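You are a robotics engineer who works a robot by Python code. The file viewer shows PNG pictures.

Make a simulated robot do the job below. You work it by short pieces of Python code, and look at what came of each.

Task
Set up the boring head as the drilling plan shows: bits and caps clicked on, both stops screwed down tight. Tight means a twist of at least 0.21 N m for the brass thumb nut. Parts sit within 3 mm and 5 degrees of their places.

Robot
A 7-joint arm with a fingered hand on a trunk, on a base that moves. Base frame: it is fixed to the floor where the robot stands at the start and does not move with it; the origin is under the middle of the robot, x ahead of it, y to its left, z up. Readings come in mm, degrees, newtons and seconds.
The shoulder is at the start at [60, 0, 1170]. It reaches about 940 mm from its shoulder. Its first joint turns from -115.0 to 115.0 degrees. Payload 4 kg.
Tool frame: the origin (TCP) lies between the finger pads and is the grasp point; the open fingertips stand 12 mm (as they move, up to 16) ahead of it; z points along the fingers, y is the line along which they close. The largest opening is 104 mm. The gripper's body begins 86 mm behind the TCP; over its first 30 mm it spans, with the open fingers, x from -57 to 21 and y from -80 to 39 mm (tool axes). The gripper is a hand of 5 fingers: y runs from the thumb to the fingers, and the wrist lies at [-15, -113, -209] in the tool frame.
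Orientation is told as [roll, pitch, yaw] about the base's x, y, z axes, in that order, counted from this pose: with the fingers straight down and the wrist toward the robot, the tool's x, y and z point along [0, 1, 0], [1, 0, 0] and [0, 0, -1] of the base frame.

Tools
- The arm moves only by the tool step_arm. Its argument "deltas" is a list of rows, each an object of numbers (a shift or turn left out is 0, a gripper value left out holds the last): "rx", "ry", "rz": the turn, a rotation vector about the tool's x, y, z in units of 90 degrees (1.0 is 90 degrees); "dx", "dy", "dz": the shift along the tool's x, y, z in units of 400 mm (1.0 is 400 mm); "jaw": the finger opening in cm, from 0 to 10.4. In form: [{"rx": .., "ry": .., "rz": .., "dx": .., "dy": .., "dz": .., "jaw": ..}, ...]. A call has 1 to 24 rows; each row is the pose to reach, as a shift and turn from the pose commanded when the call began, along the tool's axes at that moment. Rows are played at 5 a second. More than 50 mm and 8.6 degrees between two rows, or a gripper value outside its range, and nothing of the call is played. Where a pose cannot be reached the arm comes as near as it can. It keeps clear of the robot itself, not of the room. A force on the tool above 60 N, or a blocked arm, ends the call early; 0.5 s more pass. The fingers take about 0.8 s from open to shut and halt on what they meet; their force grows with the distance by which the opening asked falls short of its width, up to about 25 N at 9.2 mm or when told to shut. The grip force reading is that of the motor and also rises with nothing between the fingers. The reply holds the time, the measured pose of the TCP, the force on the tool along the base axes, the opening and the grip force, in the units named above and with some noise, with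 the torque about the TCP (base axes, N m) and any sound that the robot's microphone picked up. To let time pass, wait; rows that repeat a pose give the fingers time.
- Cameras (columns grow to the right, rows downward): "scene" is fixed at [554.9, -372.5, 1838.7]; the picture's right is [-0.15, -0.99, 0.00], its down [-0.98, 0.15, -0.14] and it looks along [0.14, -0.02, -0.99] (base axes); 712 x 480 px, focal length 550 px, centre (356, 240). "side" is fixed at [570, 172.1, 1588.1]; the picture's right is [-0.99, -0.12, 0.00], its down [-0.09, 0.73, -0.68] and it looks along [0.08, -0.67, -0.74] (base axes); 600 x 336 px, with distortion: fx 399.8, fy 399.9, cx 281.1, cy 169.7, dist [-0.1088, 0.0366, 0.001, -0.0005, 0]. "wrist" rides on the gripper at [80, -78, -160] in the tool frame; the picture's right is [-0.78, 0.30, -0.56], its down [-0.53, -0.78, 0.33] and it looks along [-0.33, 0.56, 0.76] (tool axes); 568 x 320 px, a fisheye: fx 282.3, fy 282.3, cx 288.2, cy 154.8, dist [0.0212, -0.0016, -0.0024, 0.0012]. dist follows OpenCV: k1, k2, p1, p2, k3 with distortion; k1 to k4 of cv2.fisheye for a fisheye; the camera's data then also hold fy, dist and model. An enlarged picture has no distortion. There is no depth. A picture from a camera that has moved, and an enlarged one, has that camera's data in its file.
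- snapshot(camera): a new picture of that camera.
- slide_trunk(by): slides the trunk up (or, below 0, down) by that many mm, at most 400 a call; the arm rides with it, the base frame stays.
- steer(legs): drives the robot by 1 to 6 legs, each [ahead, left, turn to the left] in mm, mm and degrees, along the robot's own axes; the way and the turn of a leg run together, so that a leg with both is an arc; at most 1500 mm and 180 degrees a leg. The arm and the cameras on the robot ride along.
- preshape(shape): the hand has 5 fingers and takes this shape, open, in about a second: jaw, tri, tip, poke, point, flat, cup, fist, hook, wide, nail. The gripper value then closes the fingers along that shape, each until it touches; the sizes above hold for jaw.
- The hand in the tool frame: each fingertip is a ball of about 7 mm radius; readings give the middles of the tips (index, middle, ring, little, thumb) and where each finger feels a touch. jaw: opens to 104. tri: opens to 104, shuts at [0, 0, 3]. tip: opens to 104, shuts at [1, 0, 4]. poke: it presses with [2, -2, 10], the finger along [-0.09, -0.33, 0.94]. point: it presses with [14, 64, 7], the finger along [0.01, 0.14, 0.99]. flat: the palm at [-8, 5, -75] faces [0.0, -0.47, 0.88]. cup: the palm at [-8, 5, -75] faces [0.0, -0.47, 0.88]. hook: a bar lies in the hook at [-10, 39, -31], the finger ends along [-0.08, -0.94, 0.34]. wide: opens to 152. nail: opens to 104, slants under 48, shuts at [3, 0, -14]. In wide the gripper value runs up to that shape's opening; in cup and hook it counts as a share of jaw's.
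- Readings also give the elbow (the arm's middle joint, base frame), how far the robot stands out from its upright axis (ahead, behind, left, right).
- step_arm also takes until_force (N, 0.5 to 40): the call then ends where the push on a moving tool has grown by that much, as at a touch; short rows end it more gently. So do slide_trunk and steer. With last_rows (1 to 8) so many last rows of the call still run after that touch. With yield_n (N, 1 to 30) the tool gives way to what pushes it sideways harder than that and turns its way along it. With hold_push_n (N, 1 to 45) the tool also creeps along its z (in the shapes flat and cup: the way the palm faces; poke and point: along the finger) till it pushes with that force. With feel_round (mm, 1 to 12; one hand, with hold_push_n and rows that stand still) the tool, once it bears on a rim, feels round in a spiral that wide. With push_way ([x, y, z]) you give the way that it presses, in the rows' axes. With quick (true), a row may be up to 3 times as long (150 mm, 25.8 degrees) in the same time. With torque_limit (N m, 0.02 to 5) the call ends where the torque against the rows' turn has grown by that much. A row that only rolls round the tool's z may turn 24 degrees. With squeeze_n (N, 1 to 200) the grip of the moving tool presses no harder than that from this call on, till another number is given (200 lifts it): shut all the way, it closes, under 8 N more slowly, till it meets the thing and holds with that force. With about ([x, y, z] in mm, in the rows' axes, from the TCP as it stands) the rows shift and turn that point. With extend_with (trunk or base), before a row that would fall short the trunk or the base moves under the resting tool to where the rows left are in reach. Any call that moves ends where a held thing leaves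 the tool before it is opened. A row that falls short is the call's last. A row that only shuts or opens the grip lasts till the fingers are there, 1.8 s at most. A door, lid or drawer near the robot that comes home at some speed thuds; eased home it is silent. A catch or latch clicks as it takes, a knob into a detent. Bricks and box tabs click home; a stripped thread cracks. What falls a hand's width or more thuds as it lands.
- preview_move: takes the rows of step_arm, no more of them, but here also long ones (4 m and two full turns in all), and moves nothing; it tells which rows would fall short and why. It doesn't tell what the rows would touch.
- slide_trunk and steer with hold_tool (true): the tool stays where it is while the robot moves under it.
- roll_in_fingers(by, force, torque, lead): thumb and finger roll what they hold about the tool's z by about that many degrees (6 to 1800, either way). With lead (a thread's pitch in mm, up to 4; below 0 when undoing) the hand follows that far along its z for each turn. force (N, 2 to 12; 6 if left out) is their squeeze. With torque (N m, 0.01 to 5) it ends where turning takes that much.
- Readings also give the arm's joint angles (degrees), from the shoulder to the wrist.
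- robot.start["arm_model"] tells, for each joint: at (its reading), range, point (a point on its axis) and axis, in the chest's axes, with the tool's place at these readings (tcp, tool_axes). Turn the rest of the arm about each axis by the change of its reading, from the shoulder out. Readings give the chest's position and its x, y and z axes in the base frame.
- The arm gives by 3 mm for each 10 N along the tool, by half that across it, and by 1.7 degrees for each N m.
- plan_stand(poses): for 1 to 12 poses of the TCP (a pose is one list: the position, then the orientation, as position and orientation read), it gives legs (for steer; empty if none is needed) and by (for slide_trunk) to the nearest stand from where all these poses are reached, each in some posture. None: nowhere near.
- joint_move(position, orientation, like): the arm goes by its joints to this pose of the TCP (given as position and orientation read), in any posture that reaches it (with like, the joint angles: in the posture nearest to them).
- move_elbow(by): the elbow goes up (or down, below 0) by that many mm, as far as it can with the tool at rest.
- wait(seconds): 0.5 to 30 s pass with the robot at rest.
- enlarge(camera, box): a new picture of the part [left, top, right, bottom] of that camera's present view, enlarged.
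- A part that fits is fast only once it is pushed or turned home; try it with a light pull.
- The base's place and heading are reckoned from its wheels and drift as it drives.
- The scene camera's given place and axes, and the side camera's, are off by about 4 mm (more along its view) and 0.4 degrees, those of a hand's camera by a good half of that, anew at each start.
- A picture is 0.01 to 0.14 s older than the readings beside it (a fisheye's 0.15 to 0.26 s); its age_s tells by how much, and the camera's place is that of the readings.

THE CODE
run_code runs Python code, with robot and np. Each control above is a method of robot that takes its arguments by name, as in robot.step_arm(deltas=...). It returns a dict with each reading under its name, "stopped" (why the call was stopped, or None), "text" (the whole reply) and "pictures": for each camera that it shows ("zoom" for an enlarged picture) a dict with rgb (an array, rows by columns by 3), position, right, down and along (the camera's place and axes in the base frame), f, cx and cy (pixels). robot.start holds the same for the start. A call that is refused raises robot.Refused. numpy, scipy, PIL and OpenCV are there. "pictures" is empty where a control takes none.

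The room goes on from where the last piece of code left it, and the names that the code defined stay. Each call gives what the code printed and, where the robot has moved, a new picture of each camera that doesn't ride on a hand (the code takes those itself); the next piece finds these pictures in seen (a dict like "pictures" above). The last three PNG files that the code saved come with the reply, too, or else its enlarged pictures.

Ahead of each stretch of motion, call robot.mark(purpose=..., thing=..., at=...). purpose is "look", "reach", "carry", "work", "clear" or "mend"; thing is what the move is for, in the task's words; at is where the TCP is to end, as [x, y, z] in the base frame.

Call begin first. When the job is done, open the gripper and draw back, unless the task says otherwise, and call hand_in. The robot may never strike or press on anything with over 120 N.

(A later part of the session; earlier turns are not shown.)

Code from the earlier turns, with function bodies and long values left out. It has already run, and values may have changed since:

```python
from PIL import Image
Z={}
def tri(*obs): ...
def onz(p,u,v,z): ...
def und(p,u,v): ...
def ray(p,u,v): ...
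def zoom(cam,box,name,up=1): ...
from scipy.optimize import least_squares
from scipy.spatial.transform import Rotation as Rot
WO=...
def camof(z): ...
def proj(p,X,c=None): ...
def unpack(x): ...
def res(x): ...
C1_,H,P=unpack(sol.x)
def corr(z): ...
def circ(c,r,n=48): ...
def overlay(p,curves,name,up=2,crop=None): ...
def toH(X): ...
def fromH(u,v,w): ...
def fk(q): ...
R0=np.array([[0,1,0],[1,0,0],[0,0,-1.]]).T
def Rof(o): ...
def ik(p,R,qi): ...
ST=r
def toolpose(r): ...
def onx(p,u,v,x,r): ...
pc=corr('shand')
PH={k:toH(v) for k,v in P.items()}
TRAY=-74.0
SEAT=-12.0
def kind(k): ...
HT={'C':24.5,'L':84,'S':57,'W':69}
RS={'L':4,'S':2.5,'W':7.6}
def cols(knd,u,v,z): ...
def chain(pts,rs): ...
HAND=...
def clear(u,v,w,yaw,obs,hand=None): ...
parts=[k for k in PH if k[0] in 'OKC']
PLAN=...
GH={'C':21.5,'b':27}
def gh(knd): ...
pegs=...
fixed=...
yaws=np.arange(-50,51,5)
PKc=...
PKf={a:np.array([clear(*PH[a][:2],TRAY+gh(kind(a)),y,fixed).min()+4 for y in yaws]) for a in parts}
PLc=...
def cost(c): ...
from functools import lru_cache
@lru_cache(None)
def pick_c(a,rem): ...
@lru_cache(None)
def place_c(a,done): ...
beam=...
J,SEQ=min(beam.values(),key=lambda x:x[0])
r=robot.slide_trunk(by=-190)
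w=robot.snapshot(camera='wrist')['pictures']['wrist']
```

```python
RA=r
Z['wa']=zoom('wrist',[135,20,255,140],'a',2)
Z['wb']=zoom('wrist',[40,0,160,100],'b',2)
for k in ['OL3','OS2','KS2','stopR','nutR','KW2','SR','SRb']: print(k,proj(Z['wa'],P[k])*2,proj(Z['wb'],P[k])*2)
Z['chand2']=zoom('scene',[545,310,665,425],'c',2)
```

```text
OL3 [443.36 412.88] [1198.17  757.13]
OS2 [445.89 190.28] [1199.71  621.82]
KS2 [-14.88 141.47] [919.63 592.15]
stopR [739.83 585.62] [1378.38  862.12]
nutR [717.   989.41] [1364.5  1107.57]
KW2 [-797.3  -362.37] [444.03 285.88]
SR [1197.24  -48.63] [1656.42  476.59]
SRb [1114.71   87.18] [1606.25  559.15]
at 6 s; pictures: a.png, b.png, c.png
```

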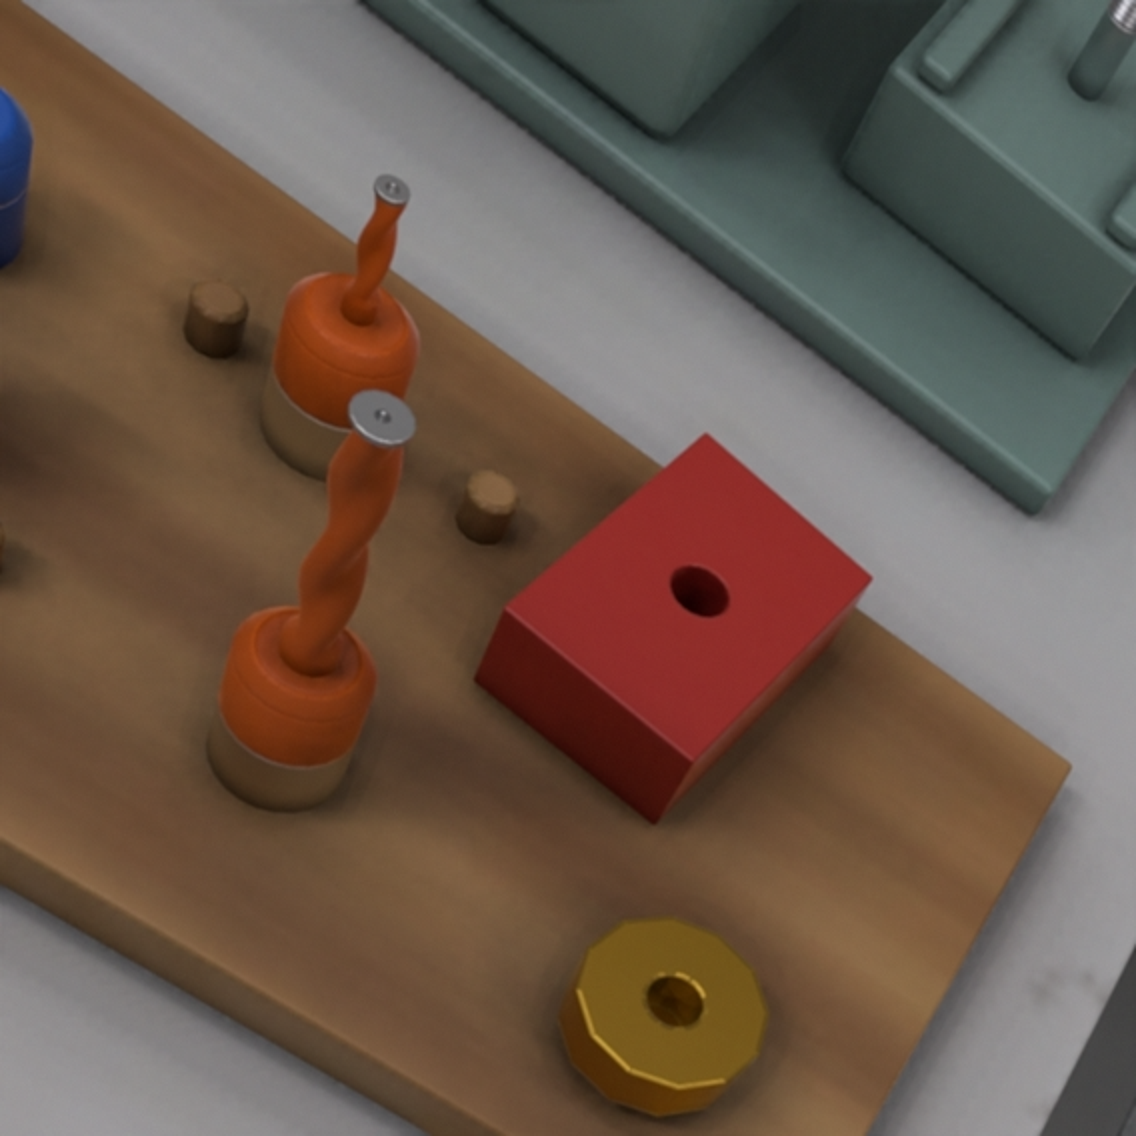

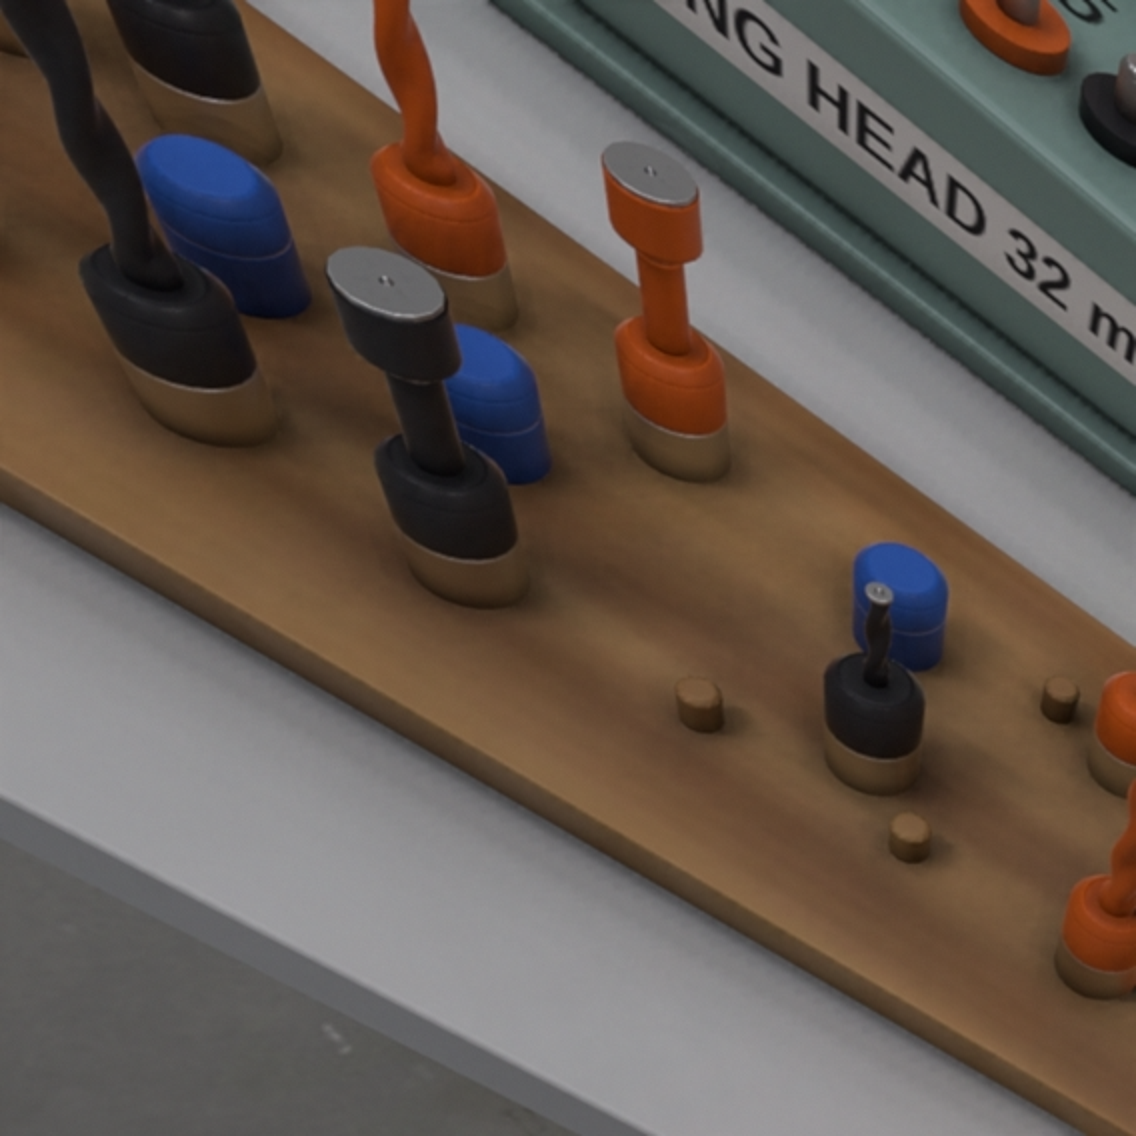

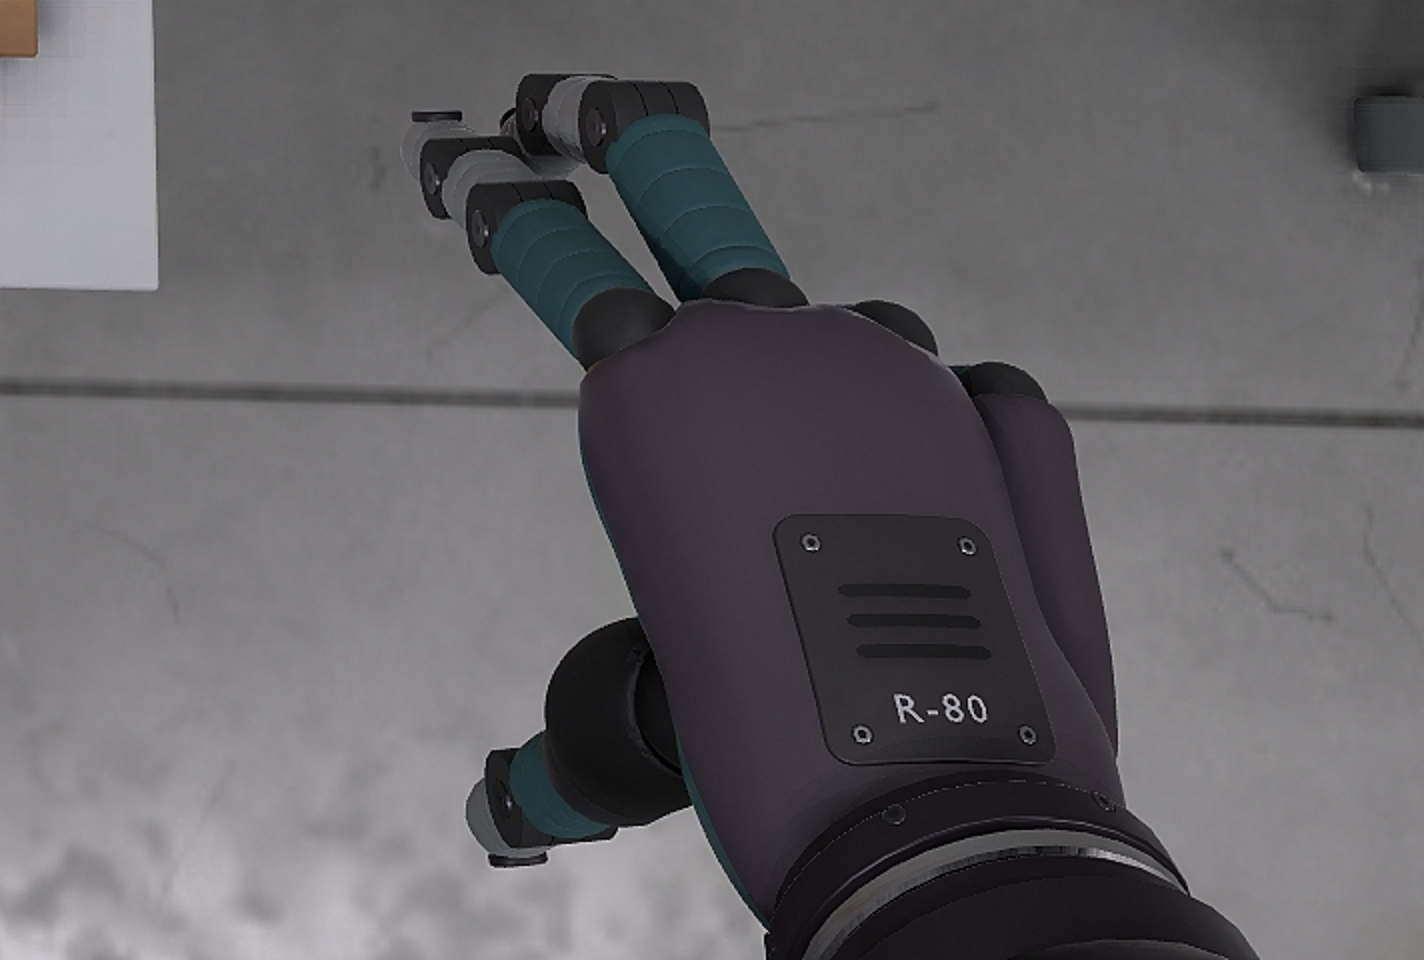

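```python
TO={}  # tool pose readings for each wrist picture set
WOBS=[]  # (set, zoomkey, point in head frame, u, v, sigma)
def addobs(s,z,d,up=2,sig=1.0):
    for k,(u,v) in d.items(): WOBS.append((s,z,np.array(PH[k]),(u+0.5)/up-0.5,(v+0.5)/up-0.5,sig))
addobs('A','wa',dict(OL3=(382,416),OS2=(392,188),stopR=(699,591),nutR=(675,999)))
addobs('A','wa',dict(SRb=(1089,80)),sig=3)
addobs('A','wb',dict(KW2=(386,281),OW=(650,171),KS2=(879,592)))
for z,d in WO.items(): addobs('0',z,d)
G=np.r_[H[:3],0,0,H[3]]; K=np.zeros(6)
def GR(G): return Rot.from_euler('xyz',G[3:],degrees=True).as_matrix()
def camH(p,G,K,n=None):
    # wrist picture with its pose expressed in the head frame
    q=dict(p);R=np.array([p['right'],p['down'],p['along']],float).T;U,_,Vt=np.linalg.svd(R);R=U@Vt;o=np.array(p['position'],float)
    o=o+R@K[:3];R=R@Rot.from_rotvec(np.radians(K[3:])).as_matrix()
    if n is not None: o=o+n[:3];R=Rot.from_rotvec(np.radians(n[3:])).as_matrix()@R
    Rg=GR(G);o=Rg.T@(o-G[:3]);R=Rg.T@R
    q['position']=o;q['right'],q['down'],q['along']=R.T;return q
def calib():
    sets=sorted({o[0] for o in WOBS})
    def f(x):
        G,K,G0=x[:6],x[6:12],x[12:18];r=[];cache={}
        for s,z,X,u,v,sg in WOBS:
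            i=18+6*sets.index(s)
            if z not in cache: cache[z]=camH(Z[z],G0 if s=='0' else G,K,x[i:i+6])
            r+=list((proj(cache[z],X)-[u,v])/sg)
        r+=list(K[:3]/1.8)+list(K[3:]/0.25)+list(G[3:5]/0.1)+list(G0[3:5]/0.1)+[(G[2]-G0[2])/0.7]+list((G0[:3]-H[:3])/2.5)
        n=x[18:].reshape(-1,6);r+=list((n[:,:3]/0.4).ravel())+list((n[:,3:]/0.1).ravel())
        return np.array(r)
    s=least_squares(f,np.r_[G,K,H[:3],0,0,H[3],np.zeros(6*len(sets))])
    cov=np.linalg.inv(s.jac.T@s.jac)
    print('rms',np.sqrt(np.mean(s.fun**2)).round(2),'G',s.x[:6],'K',s.x[6:12],'sd',np.sqrt(np.diag(cov))[:12]);print(s.x[18:].reshape(-1,6))
    return s.x[:6],s.x[6:12]
G,K=calib()
def b2h(X): return GR(G).T@(np.asarray(X,float)-G[:3])
def h2b(X): return GR(G)@np.asarray(X,float)+G[:3]
print(b2h(RA['position']))
# check with scene camera
pc=corr('chand2')
for ft in np.array(RA['fingertips'])[[0,4]]:
    t,R=toolpose(RA);Xh=b2h(t+R@ft);print(proj(pc,fromH(*Xh))*2)
def search(first=None,width=1500):
    beam={(frozenset(REM),frozenset(DONE)):(0,[])}
    for step in range(len(REM)):
        nb={}
        for (rem,done),(J,seq) in beam.items():
            for a in rem:
                if step==0 and first and a not in first: continue
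                j1=pick_c(a,rem)
                if j1[0]>150: continue
                for s in PLAN:
                    if s in done or PLAN[s]!=kind(a): continue
                    j2=place_c(s,done);d2=done|{s}
                    Jn=J+j1[0]+j2[0]+0.004*abs(PH[a][1]-PH[s][1]);key=(rem-{a},d2)
                    if key not in nb or nb[key][0]>Jn: nb[key]=(Jn,seq+[(a,j1[1:],s,j2[1:])])
        sc=lambda kv: kv[1][0]+sum(place_c(s,kv[0][1])[0] for s in PLAN if s not in kv[0][1])+0.5*sum(min(pick_c(a,kv[0][0])[0],30) for a in kv[0][0])
        beam=dict(sorted(nb.items(),key=sc)[:width])
    return min(beam.values(),key=lambda x:x[0])
REM=set(parts);DONE=set()
J,SEQ=search(['OS2']);print(J)
for s in SEQ: print(s)
```

```text
rms 0.36 G [ 813.89 -445.04  907.48   -0.04   -0.03   -9.76] K [ 0.36  0.58 -0.12 -0.04  0.05  0.12] sd [1.88 2.1  1.59 0.09 0.09 0.25 1.54 1.58 1.48 0.14 0.12 0.18]
[[-0.02 -0.03  0.01 -0.03 -0.03 -0.02]
 [-0.    0.   -0.    0.04  0.02 -0.  ]]
[-334.82 -306.7    85.47]
[455.15 148.12]
[519.   820.41]
55.16987751467635
('OS2', (0, 17.7), 'B4', (0, 50.0))
('C4', (-25, 10.7), 'F5', (0, 22.9))
('OW', (20, 9.4), 'F1', (0, 50.0))
('KS2', (0, 16.9), 'F6', (0, 14.7))
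('OL2', (15, 6.3), 'F7', (0, 14.7))
('KW2', (-40, 9.8), 'F8', (0, 14.7))
('C3', (5, 10.0), 'B6', (0, 16.3))
('KW1', (-10, 10.3), 'B7', (0, 12.3))
('OL3', (0, 9.9), 'B8', (0, 12.7))
('KL2', (-40, 10.7), 'B1', (0, 12.7))
('C2', (10, 12.1), 'B3', (35, 5.8))
('OL1', (10, 10.7), 'B2', (0, 14.7))
('C1', (0, 11.2), 'F2', (-15, 12.8))
('OS1', (45, 10.0), 'F3', (0, 14.7))
('KL1', (0, 11.6), 'F4', (-10, 10.9))
('KS1', (0, 11.5), 'B5', (10, 10.3))
at 6 s; pictures: none, as the robot has not moved
```

```python
LAST=RA; CMD=list(toolpose(RA)); JAW=10.2
def Rh(yaw,tilt=(0,0)): return GR(G)@Rof([tilt[0],tilt[1],yaw])
def mk_rows(poses,base=None):
    pc,Rc=base or CMD;rows=[]
    for p,R,j in poses:
        d=Rc.T@(p-pc)/400;rv=np.degrees(Rot.from_matrix(Rc.T@R).as_rotvec())/90
        row=dict(dx=float(d[0]),dy=float(d[1]),dz=float(d[2]),rx=float(rv[0]),ry=float(rv[1]),rz=float(rv[2]))
        if j is not None: row['jaw']=float(j)
        rows.append(row)
    return rows
def brief(r):
    t,R=toolpose(r);e=Rot.from_matrix(GR(G).T@R@R0.T).as_euler('xyz',degrees=True)
    ex=[l for l in r['text'].split('\n') if not l.startswith(('time','position','orientation','force:','torque','finger_gap','grip_force','shape','fingertips','joint angles','elbow','trunk travel','robot x','stands out','chest'))]
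    print('t',r['time'],'H',b2h(t).round(1),'ori',e.round(1),'F',(GR(G).T@np.array(r['force'])).round(1),'T',r['torque'],'gap',r['finger_gap'],'grip',r['grip_force'],'|',' ; '.join(ex))
def play(poses,quiet=False,**kw):
    global LAST,CMD,JAW
    r=robot.step_arm(deltas=mk_rows(poses),**kw);LAST=r
    if r['stopped'] or any(k in kw for k in('hold_push_n','yield_n')): CMD=list(toolpose(r))
    else: CMD=[poses[-1][0].copy(),poses[-1][1].copy()]
    js=[j for _,_,j in poses if j is not None]
    if js: JAW=js[-1]
    if not quiet: brief(r)
    return r
def cur():
    return b2h(CMD[0]),Rot.from_matrix(GR(G).T@CMD[1]@R0.T).as_euler('xyz',degrees=True)[2]
def dense(wps,rad):
    wps=[np.array(w,float) for w in wps];W=[wps[0]]
    for w in wps[1:]:
        if np.linalg.norm(w-W[-1])>0.05: W.append(w)
    pts=[W[0]]
    for i in range(1,len(W)-1):
        a,b,c=W[i-1:i+2];la,lc=np.linalg.norm(a-b),np.linalg.norm(c-b);rr=rad[i-1] if hasattr(rad,'__len__') else rad
        p0=b+(a-b)/la*min(rr,la*(1 if i==1 else .5));p1=b+(c-b)/lc*min(rr,lc*(1 if i==len(W)-2 else .5))
        pts+=[(1-s)**2*p0+2*s*(1-s)*b+s*s*p1 for s in np.linspace(0,1,12)]
    pts.append(W[-1]);pts=np.array(pts);s=np.r_[0,np.cumsum(np.linalg.norm(np.diff(pts,axis=0),axis=1))]
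    S=np.linspace(0,s[-1],max(int(s[-1]),20));return np.stack([np.interp(S,s,pts[:,i]) for i in range(3)],1),S
def path(wps,y0,y1,rad=30,vmax=42,v0=9,v1=7,acc=11):
    D,S=dense(wps,rad)
    hz=np.r_[0,np.cumsum(np.linalg.norm(np.diff(D[:,:2],axis=0),axis=1))]
    fr=hz/hz[-1] if hz[-1]>15 else S/S[-1]
    Y=y0+(y1-y0)*fr
    v=np.minimum(vmax,np.minimum(np.sqrt(v0**2+2*acc*S),np.sqrt(v1**2+2*acc*(S[-1]-S))))
    dt=np.maximum(np.diff(S)/v[1:],np.abs(np.diff(Y))/7.5);T=np.r_[0,np.cumsum(dt)];n=int(np.ceil(T[-1]))
    tt=np.linspace(0,T[-1],n+1)[1:]
    rows=np.stack([np.interp(tt,T,c) for c in (*D.T,Y,fr)],1)
    return rows,D,Y
def obstacles(skip=()):
    o=list(fixed)
    for k in REM:
        if k not in skip: o+=cols(kind(k),*PH[k][:2],TRAY)
    for s in PLAN:
        if s in skip: continue
        o+=cols(PLAN[s],*PH[s][:2],SEAT) if s in DONE else [(*PH[s][:2],5,0),(*PH[s][:2],12.5,SEAT)]
    o+=[(0,200,4,-11),(0,-200,4,-11)]
    return o
def pathclear(D,Y,obs,hand): return np.array([clear(*d,y,obs,hand).min() for d,y in zip(D[::4],Y[::4])])
def snapw(name='c'):
    w=robot.snapshot(camera='wrist')['pictures']['wrist']
    if name: Image.fromarray(w['rgb']).resize((1136,640),Image.LANCZOS).save(name+'.png')
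    return w
p0,y0=cur();tgt=np.r_[PH['OS2'][:2],2]
rows,D,Y=path([p0,[*tgt[:2],50],tgt],y0,0,rad=30)
print(rows.round(1),pathclear(D,Y,obstacles(),HAND).min())
poses=[(h2b(q[:3]),Rh(q[3]),10.2+(3.4-10.2)*min(1,(i+1)/6)) for i,q in enumerate(rows)]
print(robot.preview_move(deltas=mk_rows(poses))['text'])
robot.mark(purpose='reach',thing='short orange bit',at=[float(x) for x in h2b([*tgt[:2],TRAY+27])])
r=play(poses);print(r['fingertips'],r['joint angles'])
snapw()
```

```text
[[-325.5 -297.3   83.5   -0.3    0.1]
 [-309.9 -281.5   80.1   -0.3    0.2]
 [-287.8 -259.2   75.4   -0.2    0.3]
 [-261.3 -232.4   69.8   -0.2    0.4]
 [-234.6 -205.5   64.1   -0.1    0.6]
 [-207.9 -178.6   58.4   -0.1    0.8]
 [-182.4 -152.8   51.9   -0.     0.9]
 [-169.5 -139.8   31.5   -0.     1. ]
 [-168.5 -138.8   12.2    0.     1. ]
 [-168.5 -138.8    2.     0.     1. ]] 17.22399651125888
every row is in reach
fingertips at the last pose, as now bent (base frame): [[683.0, -553.0, 906.0], [681.0, -571.0, 905.0], [613.0, -575.0, 963.0], [609.0, -587.0, 970.0], [565.0, -542.0, 906.0]]
t 9.4 H [-168.9 -135.7    0.7] ori [ 0.  -0.2  0.1] F [0.1 0.4 0.4] T [0.01, 0.02, -0.02] gap 31.6 grip 0.0 | joints allow a turn about the tool's z of: [10.0, -170.0]
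[[10.0, 23.8, 3.5], [-8.0, 23.7, 4.2], [-25.0, -7.0, -56.2], [-37.3, -8.1, -61.6], [0.2, -25.1, 2.9]] [30.3, 16.9, 9.0, 107.7, 28.8, 23.4, -46.3]
at 9 s; pictures: scene, side, c.png
```

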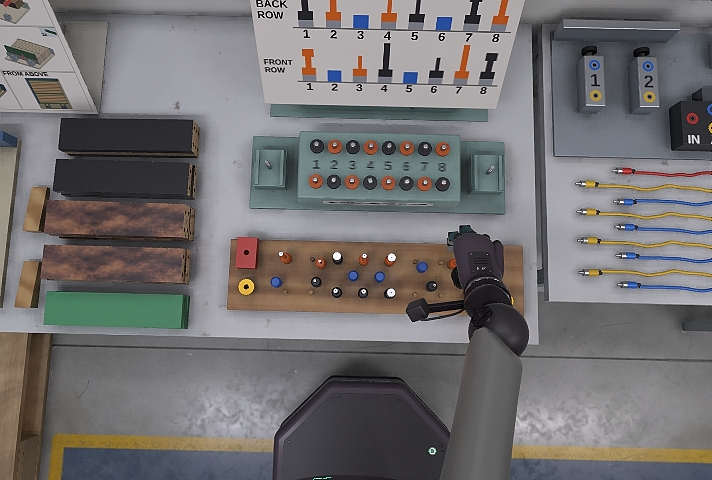

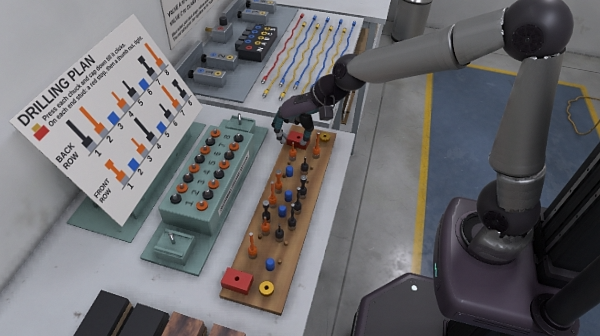

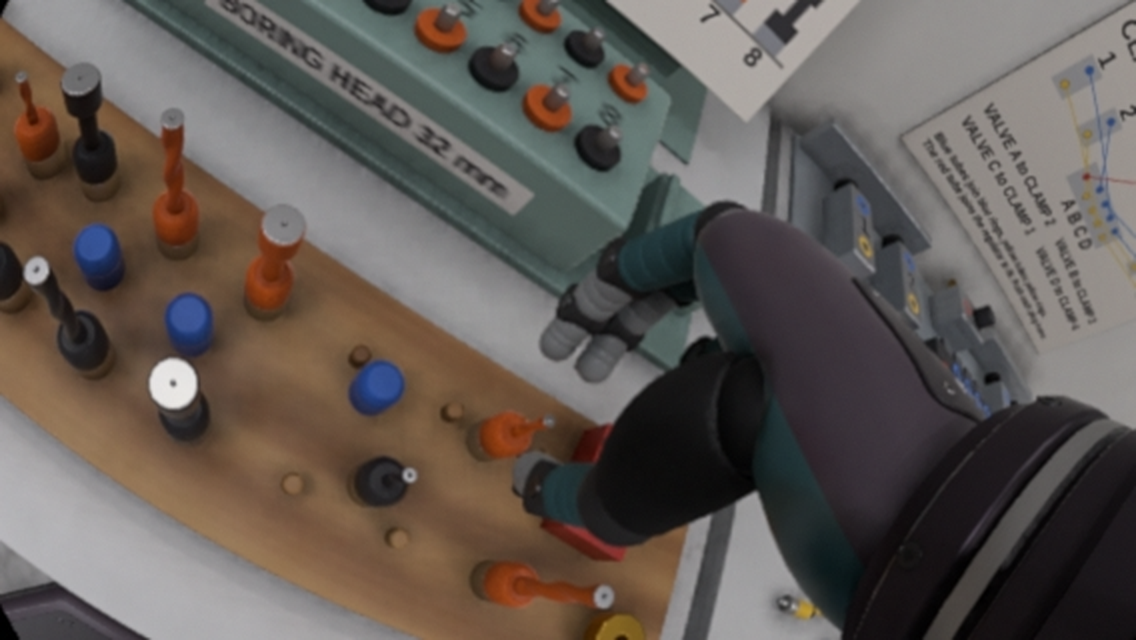

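```python
RB=r
Z['wc']=zoom('wrist',[195,145,325,310],'a',2)
Z['wd']=zoom('wrist',[200,0,335,95],'b',2)
Z['we']=zoom('wrist',[50,45,180,225],'c',2)
for z in ['wc','wd','we']:
    q=camH(Z[z],G,K);print(z,{k:tuple((proj(q,PH[k])*2).round()) for k in PH if (0<proj(q,PH[k])).all() and (proj(q,PH[k])<568).all()})
```

```text
wc {'stopR': (np.float64(885.0), np.float64(628.0)), 'OS2': (np.float64(680.0), np.float64(401.0)), 'KS2': (np.float64(229.0), np.float64(589.0)), 'OL3': (np.float64(851.0), np.float64(1003.0)), 'C4': (np.float64(154.0), np.float64(287.0))}
wd {'F5': (np.float64(233.0), np.float64(203.0)), 'B6': (np.float64(653.0), np.float64(166.0)), 'F6': (np.float64(474.0), np.float64(409.0)), 'B7': (np.float64(839.0), np.float64(339.0)), 'F7': (np.float64(694.0), np.float64(597.0)), 'B8': (np.float64(1011.0), np.float64(501.0)), 'F8': (np.float64(896.0), np.float64(769.0))}
we {'OL2': (np.float64(418.0), np.float64(149.0)), 'KW2': (np.float64(468.0), np.float64(907.0)), 'OW': (np.float64(846.0), np.float64(485.0)), 'C2': (np.float64(121.0), np.float64(500.0)), 'C3': (np.float64(534.0), np.float64(716.0)), 'C4': (np.float64(1125.0), np.float64(876.0))}
at 9 s; pictures: a.png, b.png, c.png
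```

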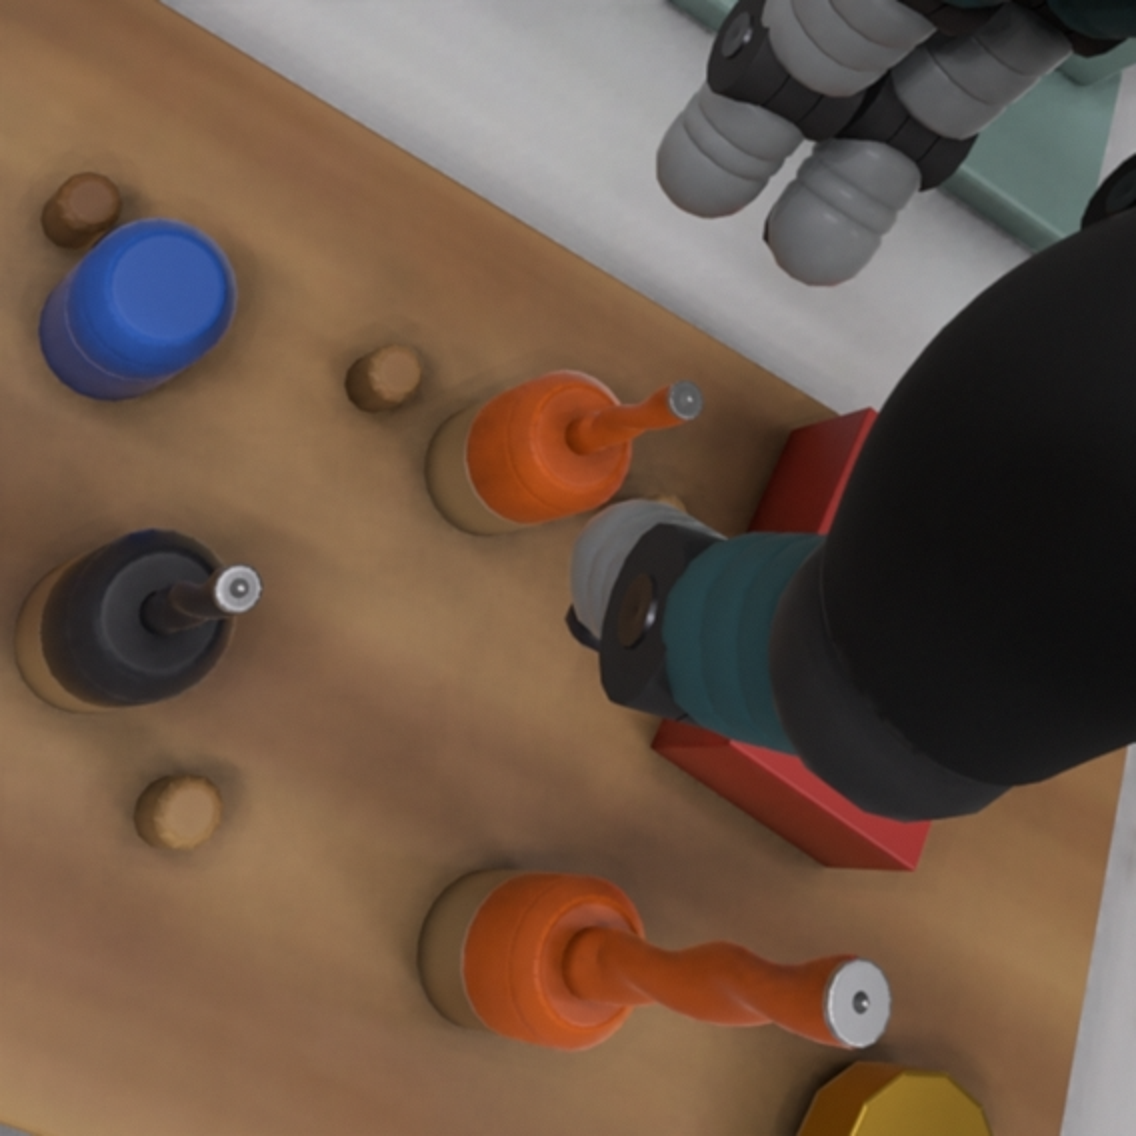

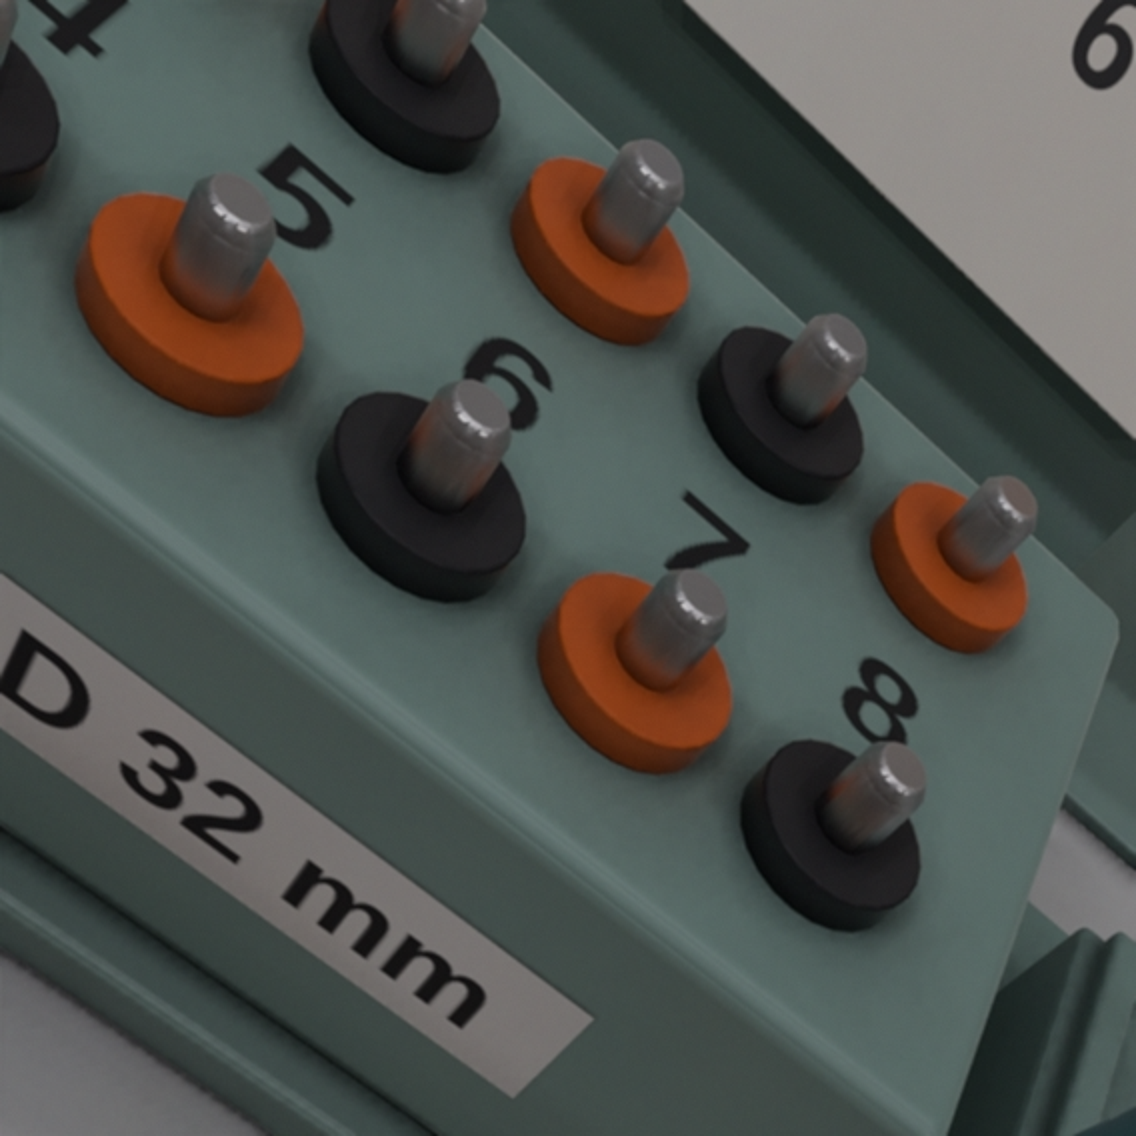

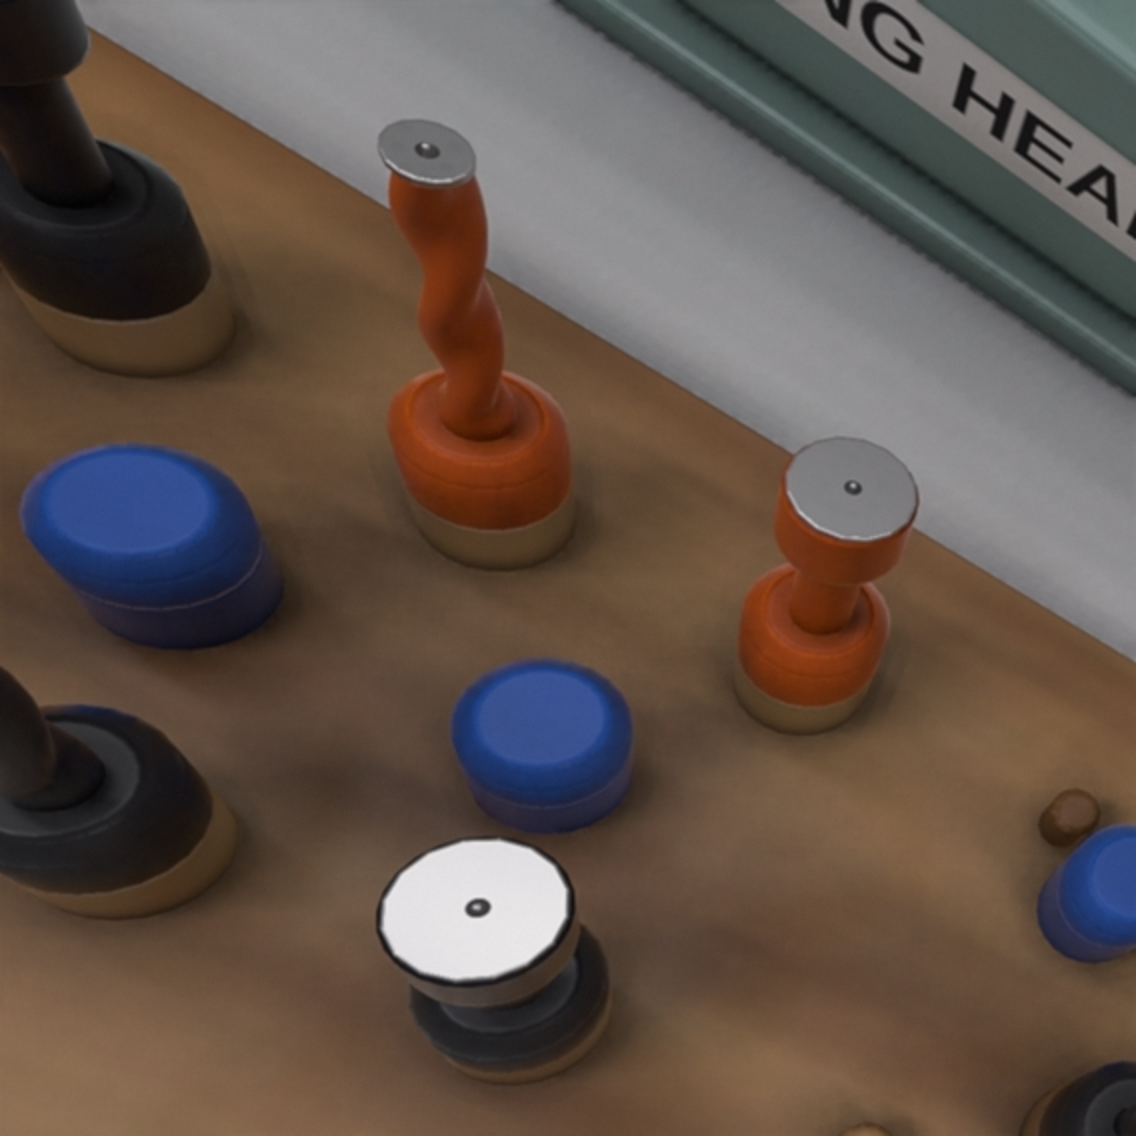

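```python
addobs('B','wc',dict(OS2=(688,399),KS2=(239,588),OL3=(861,1002)))
addobs('B','wd',dict(F5=(242,199),B6=(657,163),F6=(480,404),B7=(842,336),F7=(698,593),B8=(1013,498),F8=(900,764)),sig=1.3)
addobs('B','we',dict(OL2=(427,150),KW2=(478,908),OW=(852,487)))
FOBS=[('wc',RB,0,710,163),('wc',RB,1,821,229),('whand',ST,0,191,513),('whand',ST,1,328,602)]
def camT(p,r,K):
    # wrist picture with its pose in the tool frame
    q=dict(p);t,Rt=toolpose(r)
    R=CAMT_R;o=CAMT_O+R@K[:3];R=R@Rot.from_rotvec(np.radians(K[3:])).as_matrix()
    q['position']=o;q['right'],q['down'],q['along']=R.T;return q
os_=[];Rs=[]
for z,rr in [('w1',robot.start),('wa',RA),('wc',RB),('whand',ST)]:
    t,Rt=toolpose(rr);p=Z[z];o=Rt.T@(p['position']-t);R=Rt.T@np.array([p['right'],p['down'],p['along']]).T;print(o,np.degrees(Rot.from_matrix(R).as_rotvec()));os_.append(o);Rs.append(R)
CAMT_O=np.mean(os_,0);CAMT_R=Rot.from_matrix(np.array(Rs)).mean().as_matrix()
for z,rr,i,u,v in FOBS: print(proj(camT(Z[z],rr,K),rr['fingertips'][i])*2,(u,v))
print(proj(camT(Z['wc'],RB,K),RB['fingertips'][4])*2)
G,K=calib()
```

```text
[  80.6  -76.8 -159.4] [-38.69  38.4  143.67]
[  81.04  -78.63 -158.69] [-38.86  38.69 143.46]
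[  80.15  -78.38 -158.37] [-38.61  38.45 143.51]
[  80.6   -76.88 -159.37] [-38.71  38.5  143.68]
[713.68 162.79] (710, 163)
[824.77 239.64] (821, 229)
[211.48 508.48] (191, 513)
[328.55 610.05] (328, 602)
[645.75 584.1 ]
rms 0.42 G [ 814.19 -445.49  907.71   -0.02   -0.04   -9.77] K [ 0.12  0.37 -0.11 -0.09  0.1   0.19] sd [1.57 1.65 1.53 0.09 0.08 0.16 1.52 1.54 1.47 0.11 0.1  0.13]
[[-0.02 -0.01  0.03 -0.03 -0.04 -0.01]
 [-0.03 -0.14  0.1   0.02 -0.    0.02]
 [ 0.03  0.14 -0.13  0.01  0.03 -0.04]]
at 9 s; pictures: none, as the robot has not moved
```

```python
def meas():
    t,R=toolpose(LAST);return b2h(t)
def resync():
    # treat the measured place as the commanded one (free air only)
    CMD[0]=np.array(LAST['position'],float)
OFF=np.array([0.7,0.5,0])
def tcp_for(uv,w,yaw,off=None):
    o=Rof([0,0,yaw])@(OFF if off is None else off);return np.array([uv[0]-o[0],uv[1]-o[1],w])
resync();p0,y0=cur();tgt=tcp_for(PH['OS2'],TRAY+27,0)
poses=[(h2b([*tgt[:2],w]),Rh(0),None) for w in (-6,-22,-37,-45,-47)]
r=play(poses)
Z['g0']=zoom('wrist',[215,140,335,280],'a',2)
print(tgt)
```

```text
t 10.7 H [-166.9 -140.6  -46.6] ori [ 0.  -0.1  0.1] F [-0.1 -0.1 -1. ] T [0.02, 0.04, 0.01] gap 31.6 grip 0.0 | joints allow a turn about the tool's z of: [210.0, -180.0]
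[-169.02 -139.52  -47.  ]
at 11 s; pictures: scene, side, a.png
```

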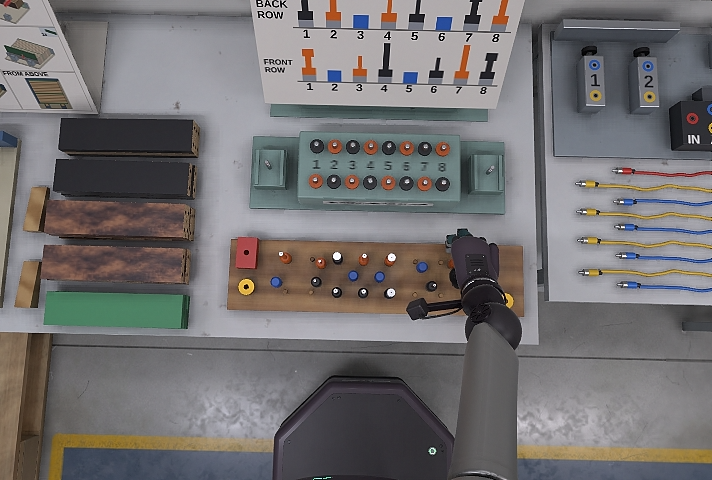

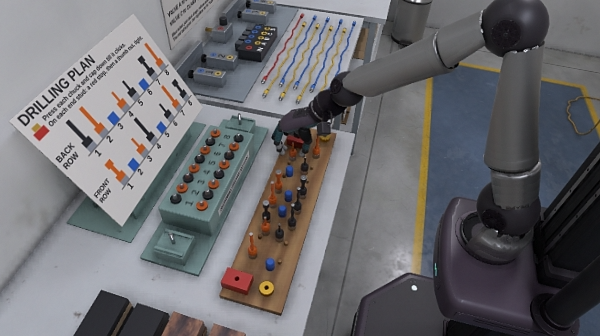

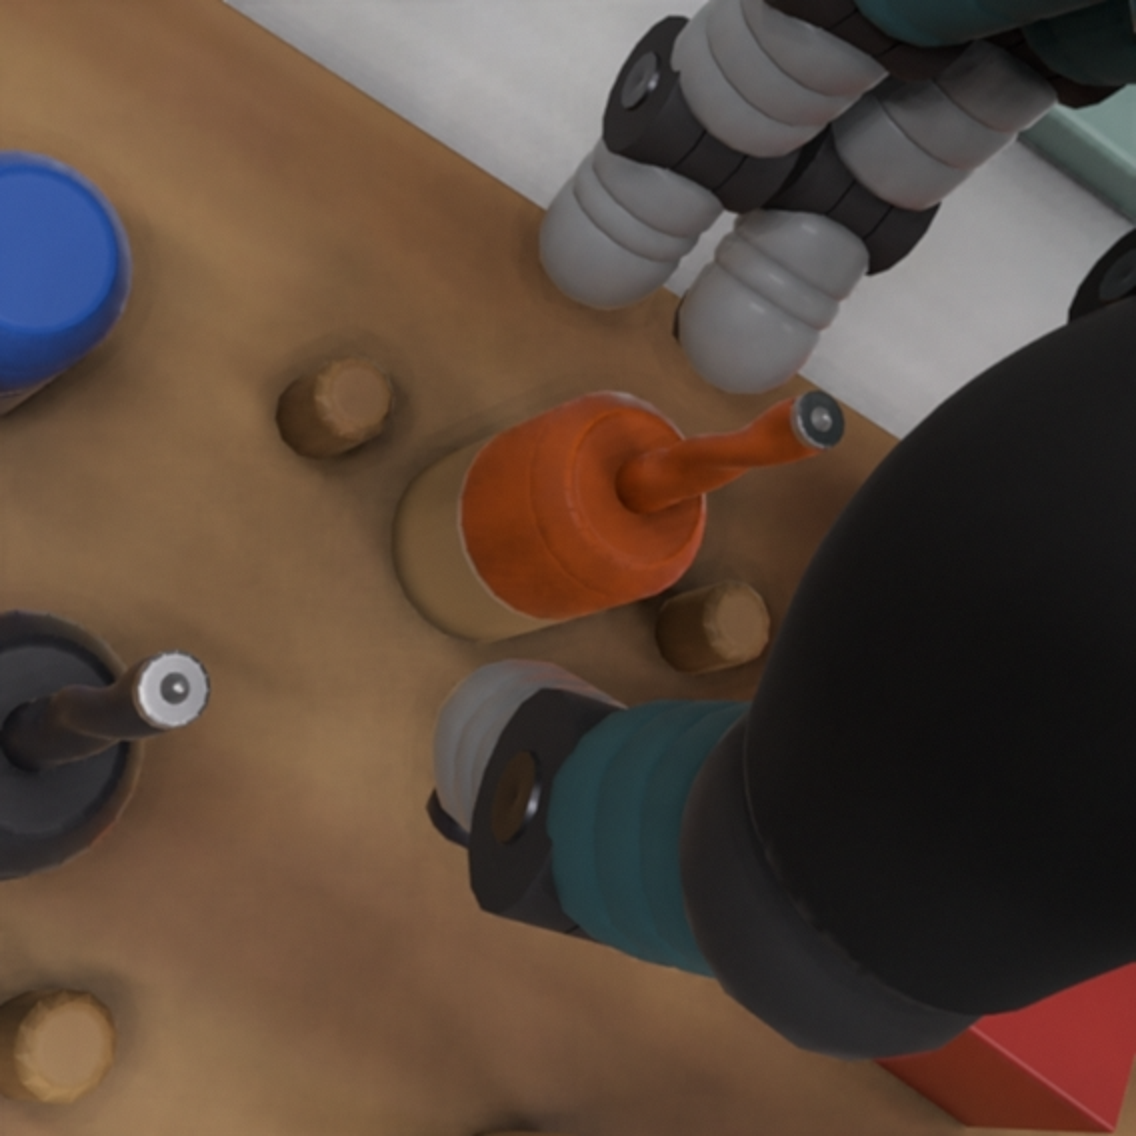

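```python
RC=LAST
q=camH(Z['g0'],G,K)
print('pred',proj(q,PH['OS2'])*2,proj(q,PH['KS2'])*2,'seen (820,419),(175,688)')
qt=camT(Z['g0'],RC,K)
for k,uv in [('OS2',(820,419)),('KS2',(175,688))]:
    o,d=ray(qt,uv[0]/2-.25,uv[1]/2-.25);z=-(PH[k][2]+46.6);print(k,'in tool',o+d*(z-o[2])/d[2])
def tcp_cam(p):
    q=camH(p,G,K);qt=camT(p,LAST,K)
    Rq=np.array([q['right'],q['down'],q['along']]).T;Rt=np.array([qt['right'],qt['down'],qt['along']]).T
    R=Rq@Rt.T;return q['position']-R@qt['position'],Rot.from_matrix(R@R0.T).as_euler('xyz',degrees=True)
for i in range(4):
    s=robot.snapshot(camera='wrist');print([k for k in s if k!='pictures'],*tcp_cam(s['pictures']['wrist']))
print(s['text'])
```

```text
pred [838.38 413.28] [192.45 681.28] seen (820,419),(175,688)
OS2 in tool [  2.09  -0.37 -29.64]
KS2 in tool [ 41.27 -41.91 -29.63]
['stopped', 'text', 'taken'] [-169.09 -139.66  -47.2 ] [ 0.15 -0.08  0.13]
['stopped', 'text', 'taken'] [-169.09 -139.66  -47.2 ] [ 0.15 -0.08  0.13]
['stopped', 'text', 'taken'] [-169.09 -139.66  -47.2 ] [ 0.15 -0.08  0.13]
['stopped', 'text', 'taken'] [-169.09 -139.66  -47.2 ] [ 0.15 -0.08  0.13]
taken
at 11 s; pictures: none, as the robot has not moved
```

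```python
r=play([(CMD[0],CMD[1],0.0)],squeeze_n=20)
print(r['fingertips'])
Z['g1']=zoom('wrist',[215,140,335,280],'a',2)
Z['sg1']=zoom('side',[255,105,345,180],'b',2)
```

```text
t 12.2 H [-166.9 -140.6  -46.1] ori [ 0.  -0.2  0.1] F [-0.1 -0.9  0.7] T [0.03, -0.01, 0.0] gap 8.0 grip 14.0 | mean force: [-0.05, 0.03, 0.27] ; touch: [[7.3, 10.0, 4.5], [-5.5, 10.5, 4.2], -, -, [0.7, -7.0, 3.1]] ; joints allow a turn about the tool's z of: [210.0, -180.0]
[[9.5, 13.2, 5.7], [-8.5, 13.6, 4.2], [-25.1, -7.4, -58.7], [-35.6, -8.3, -65.3], [0.0, -11.9, 3.2]]
at 12 s; pictures: scene, side, a.png, b.png
```

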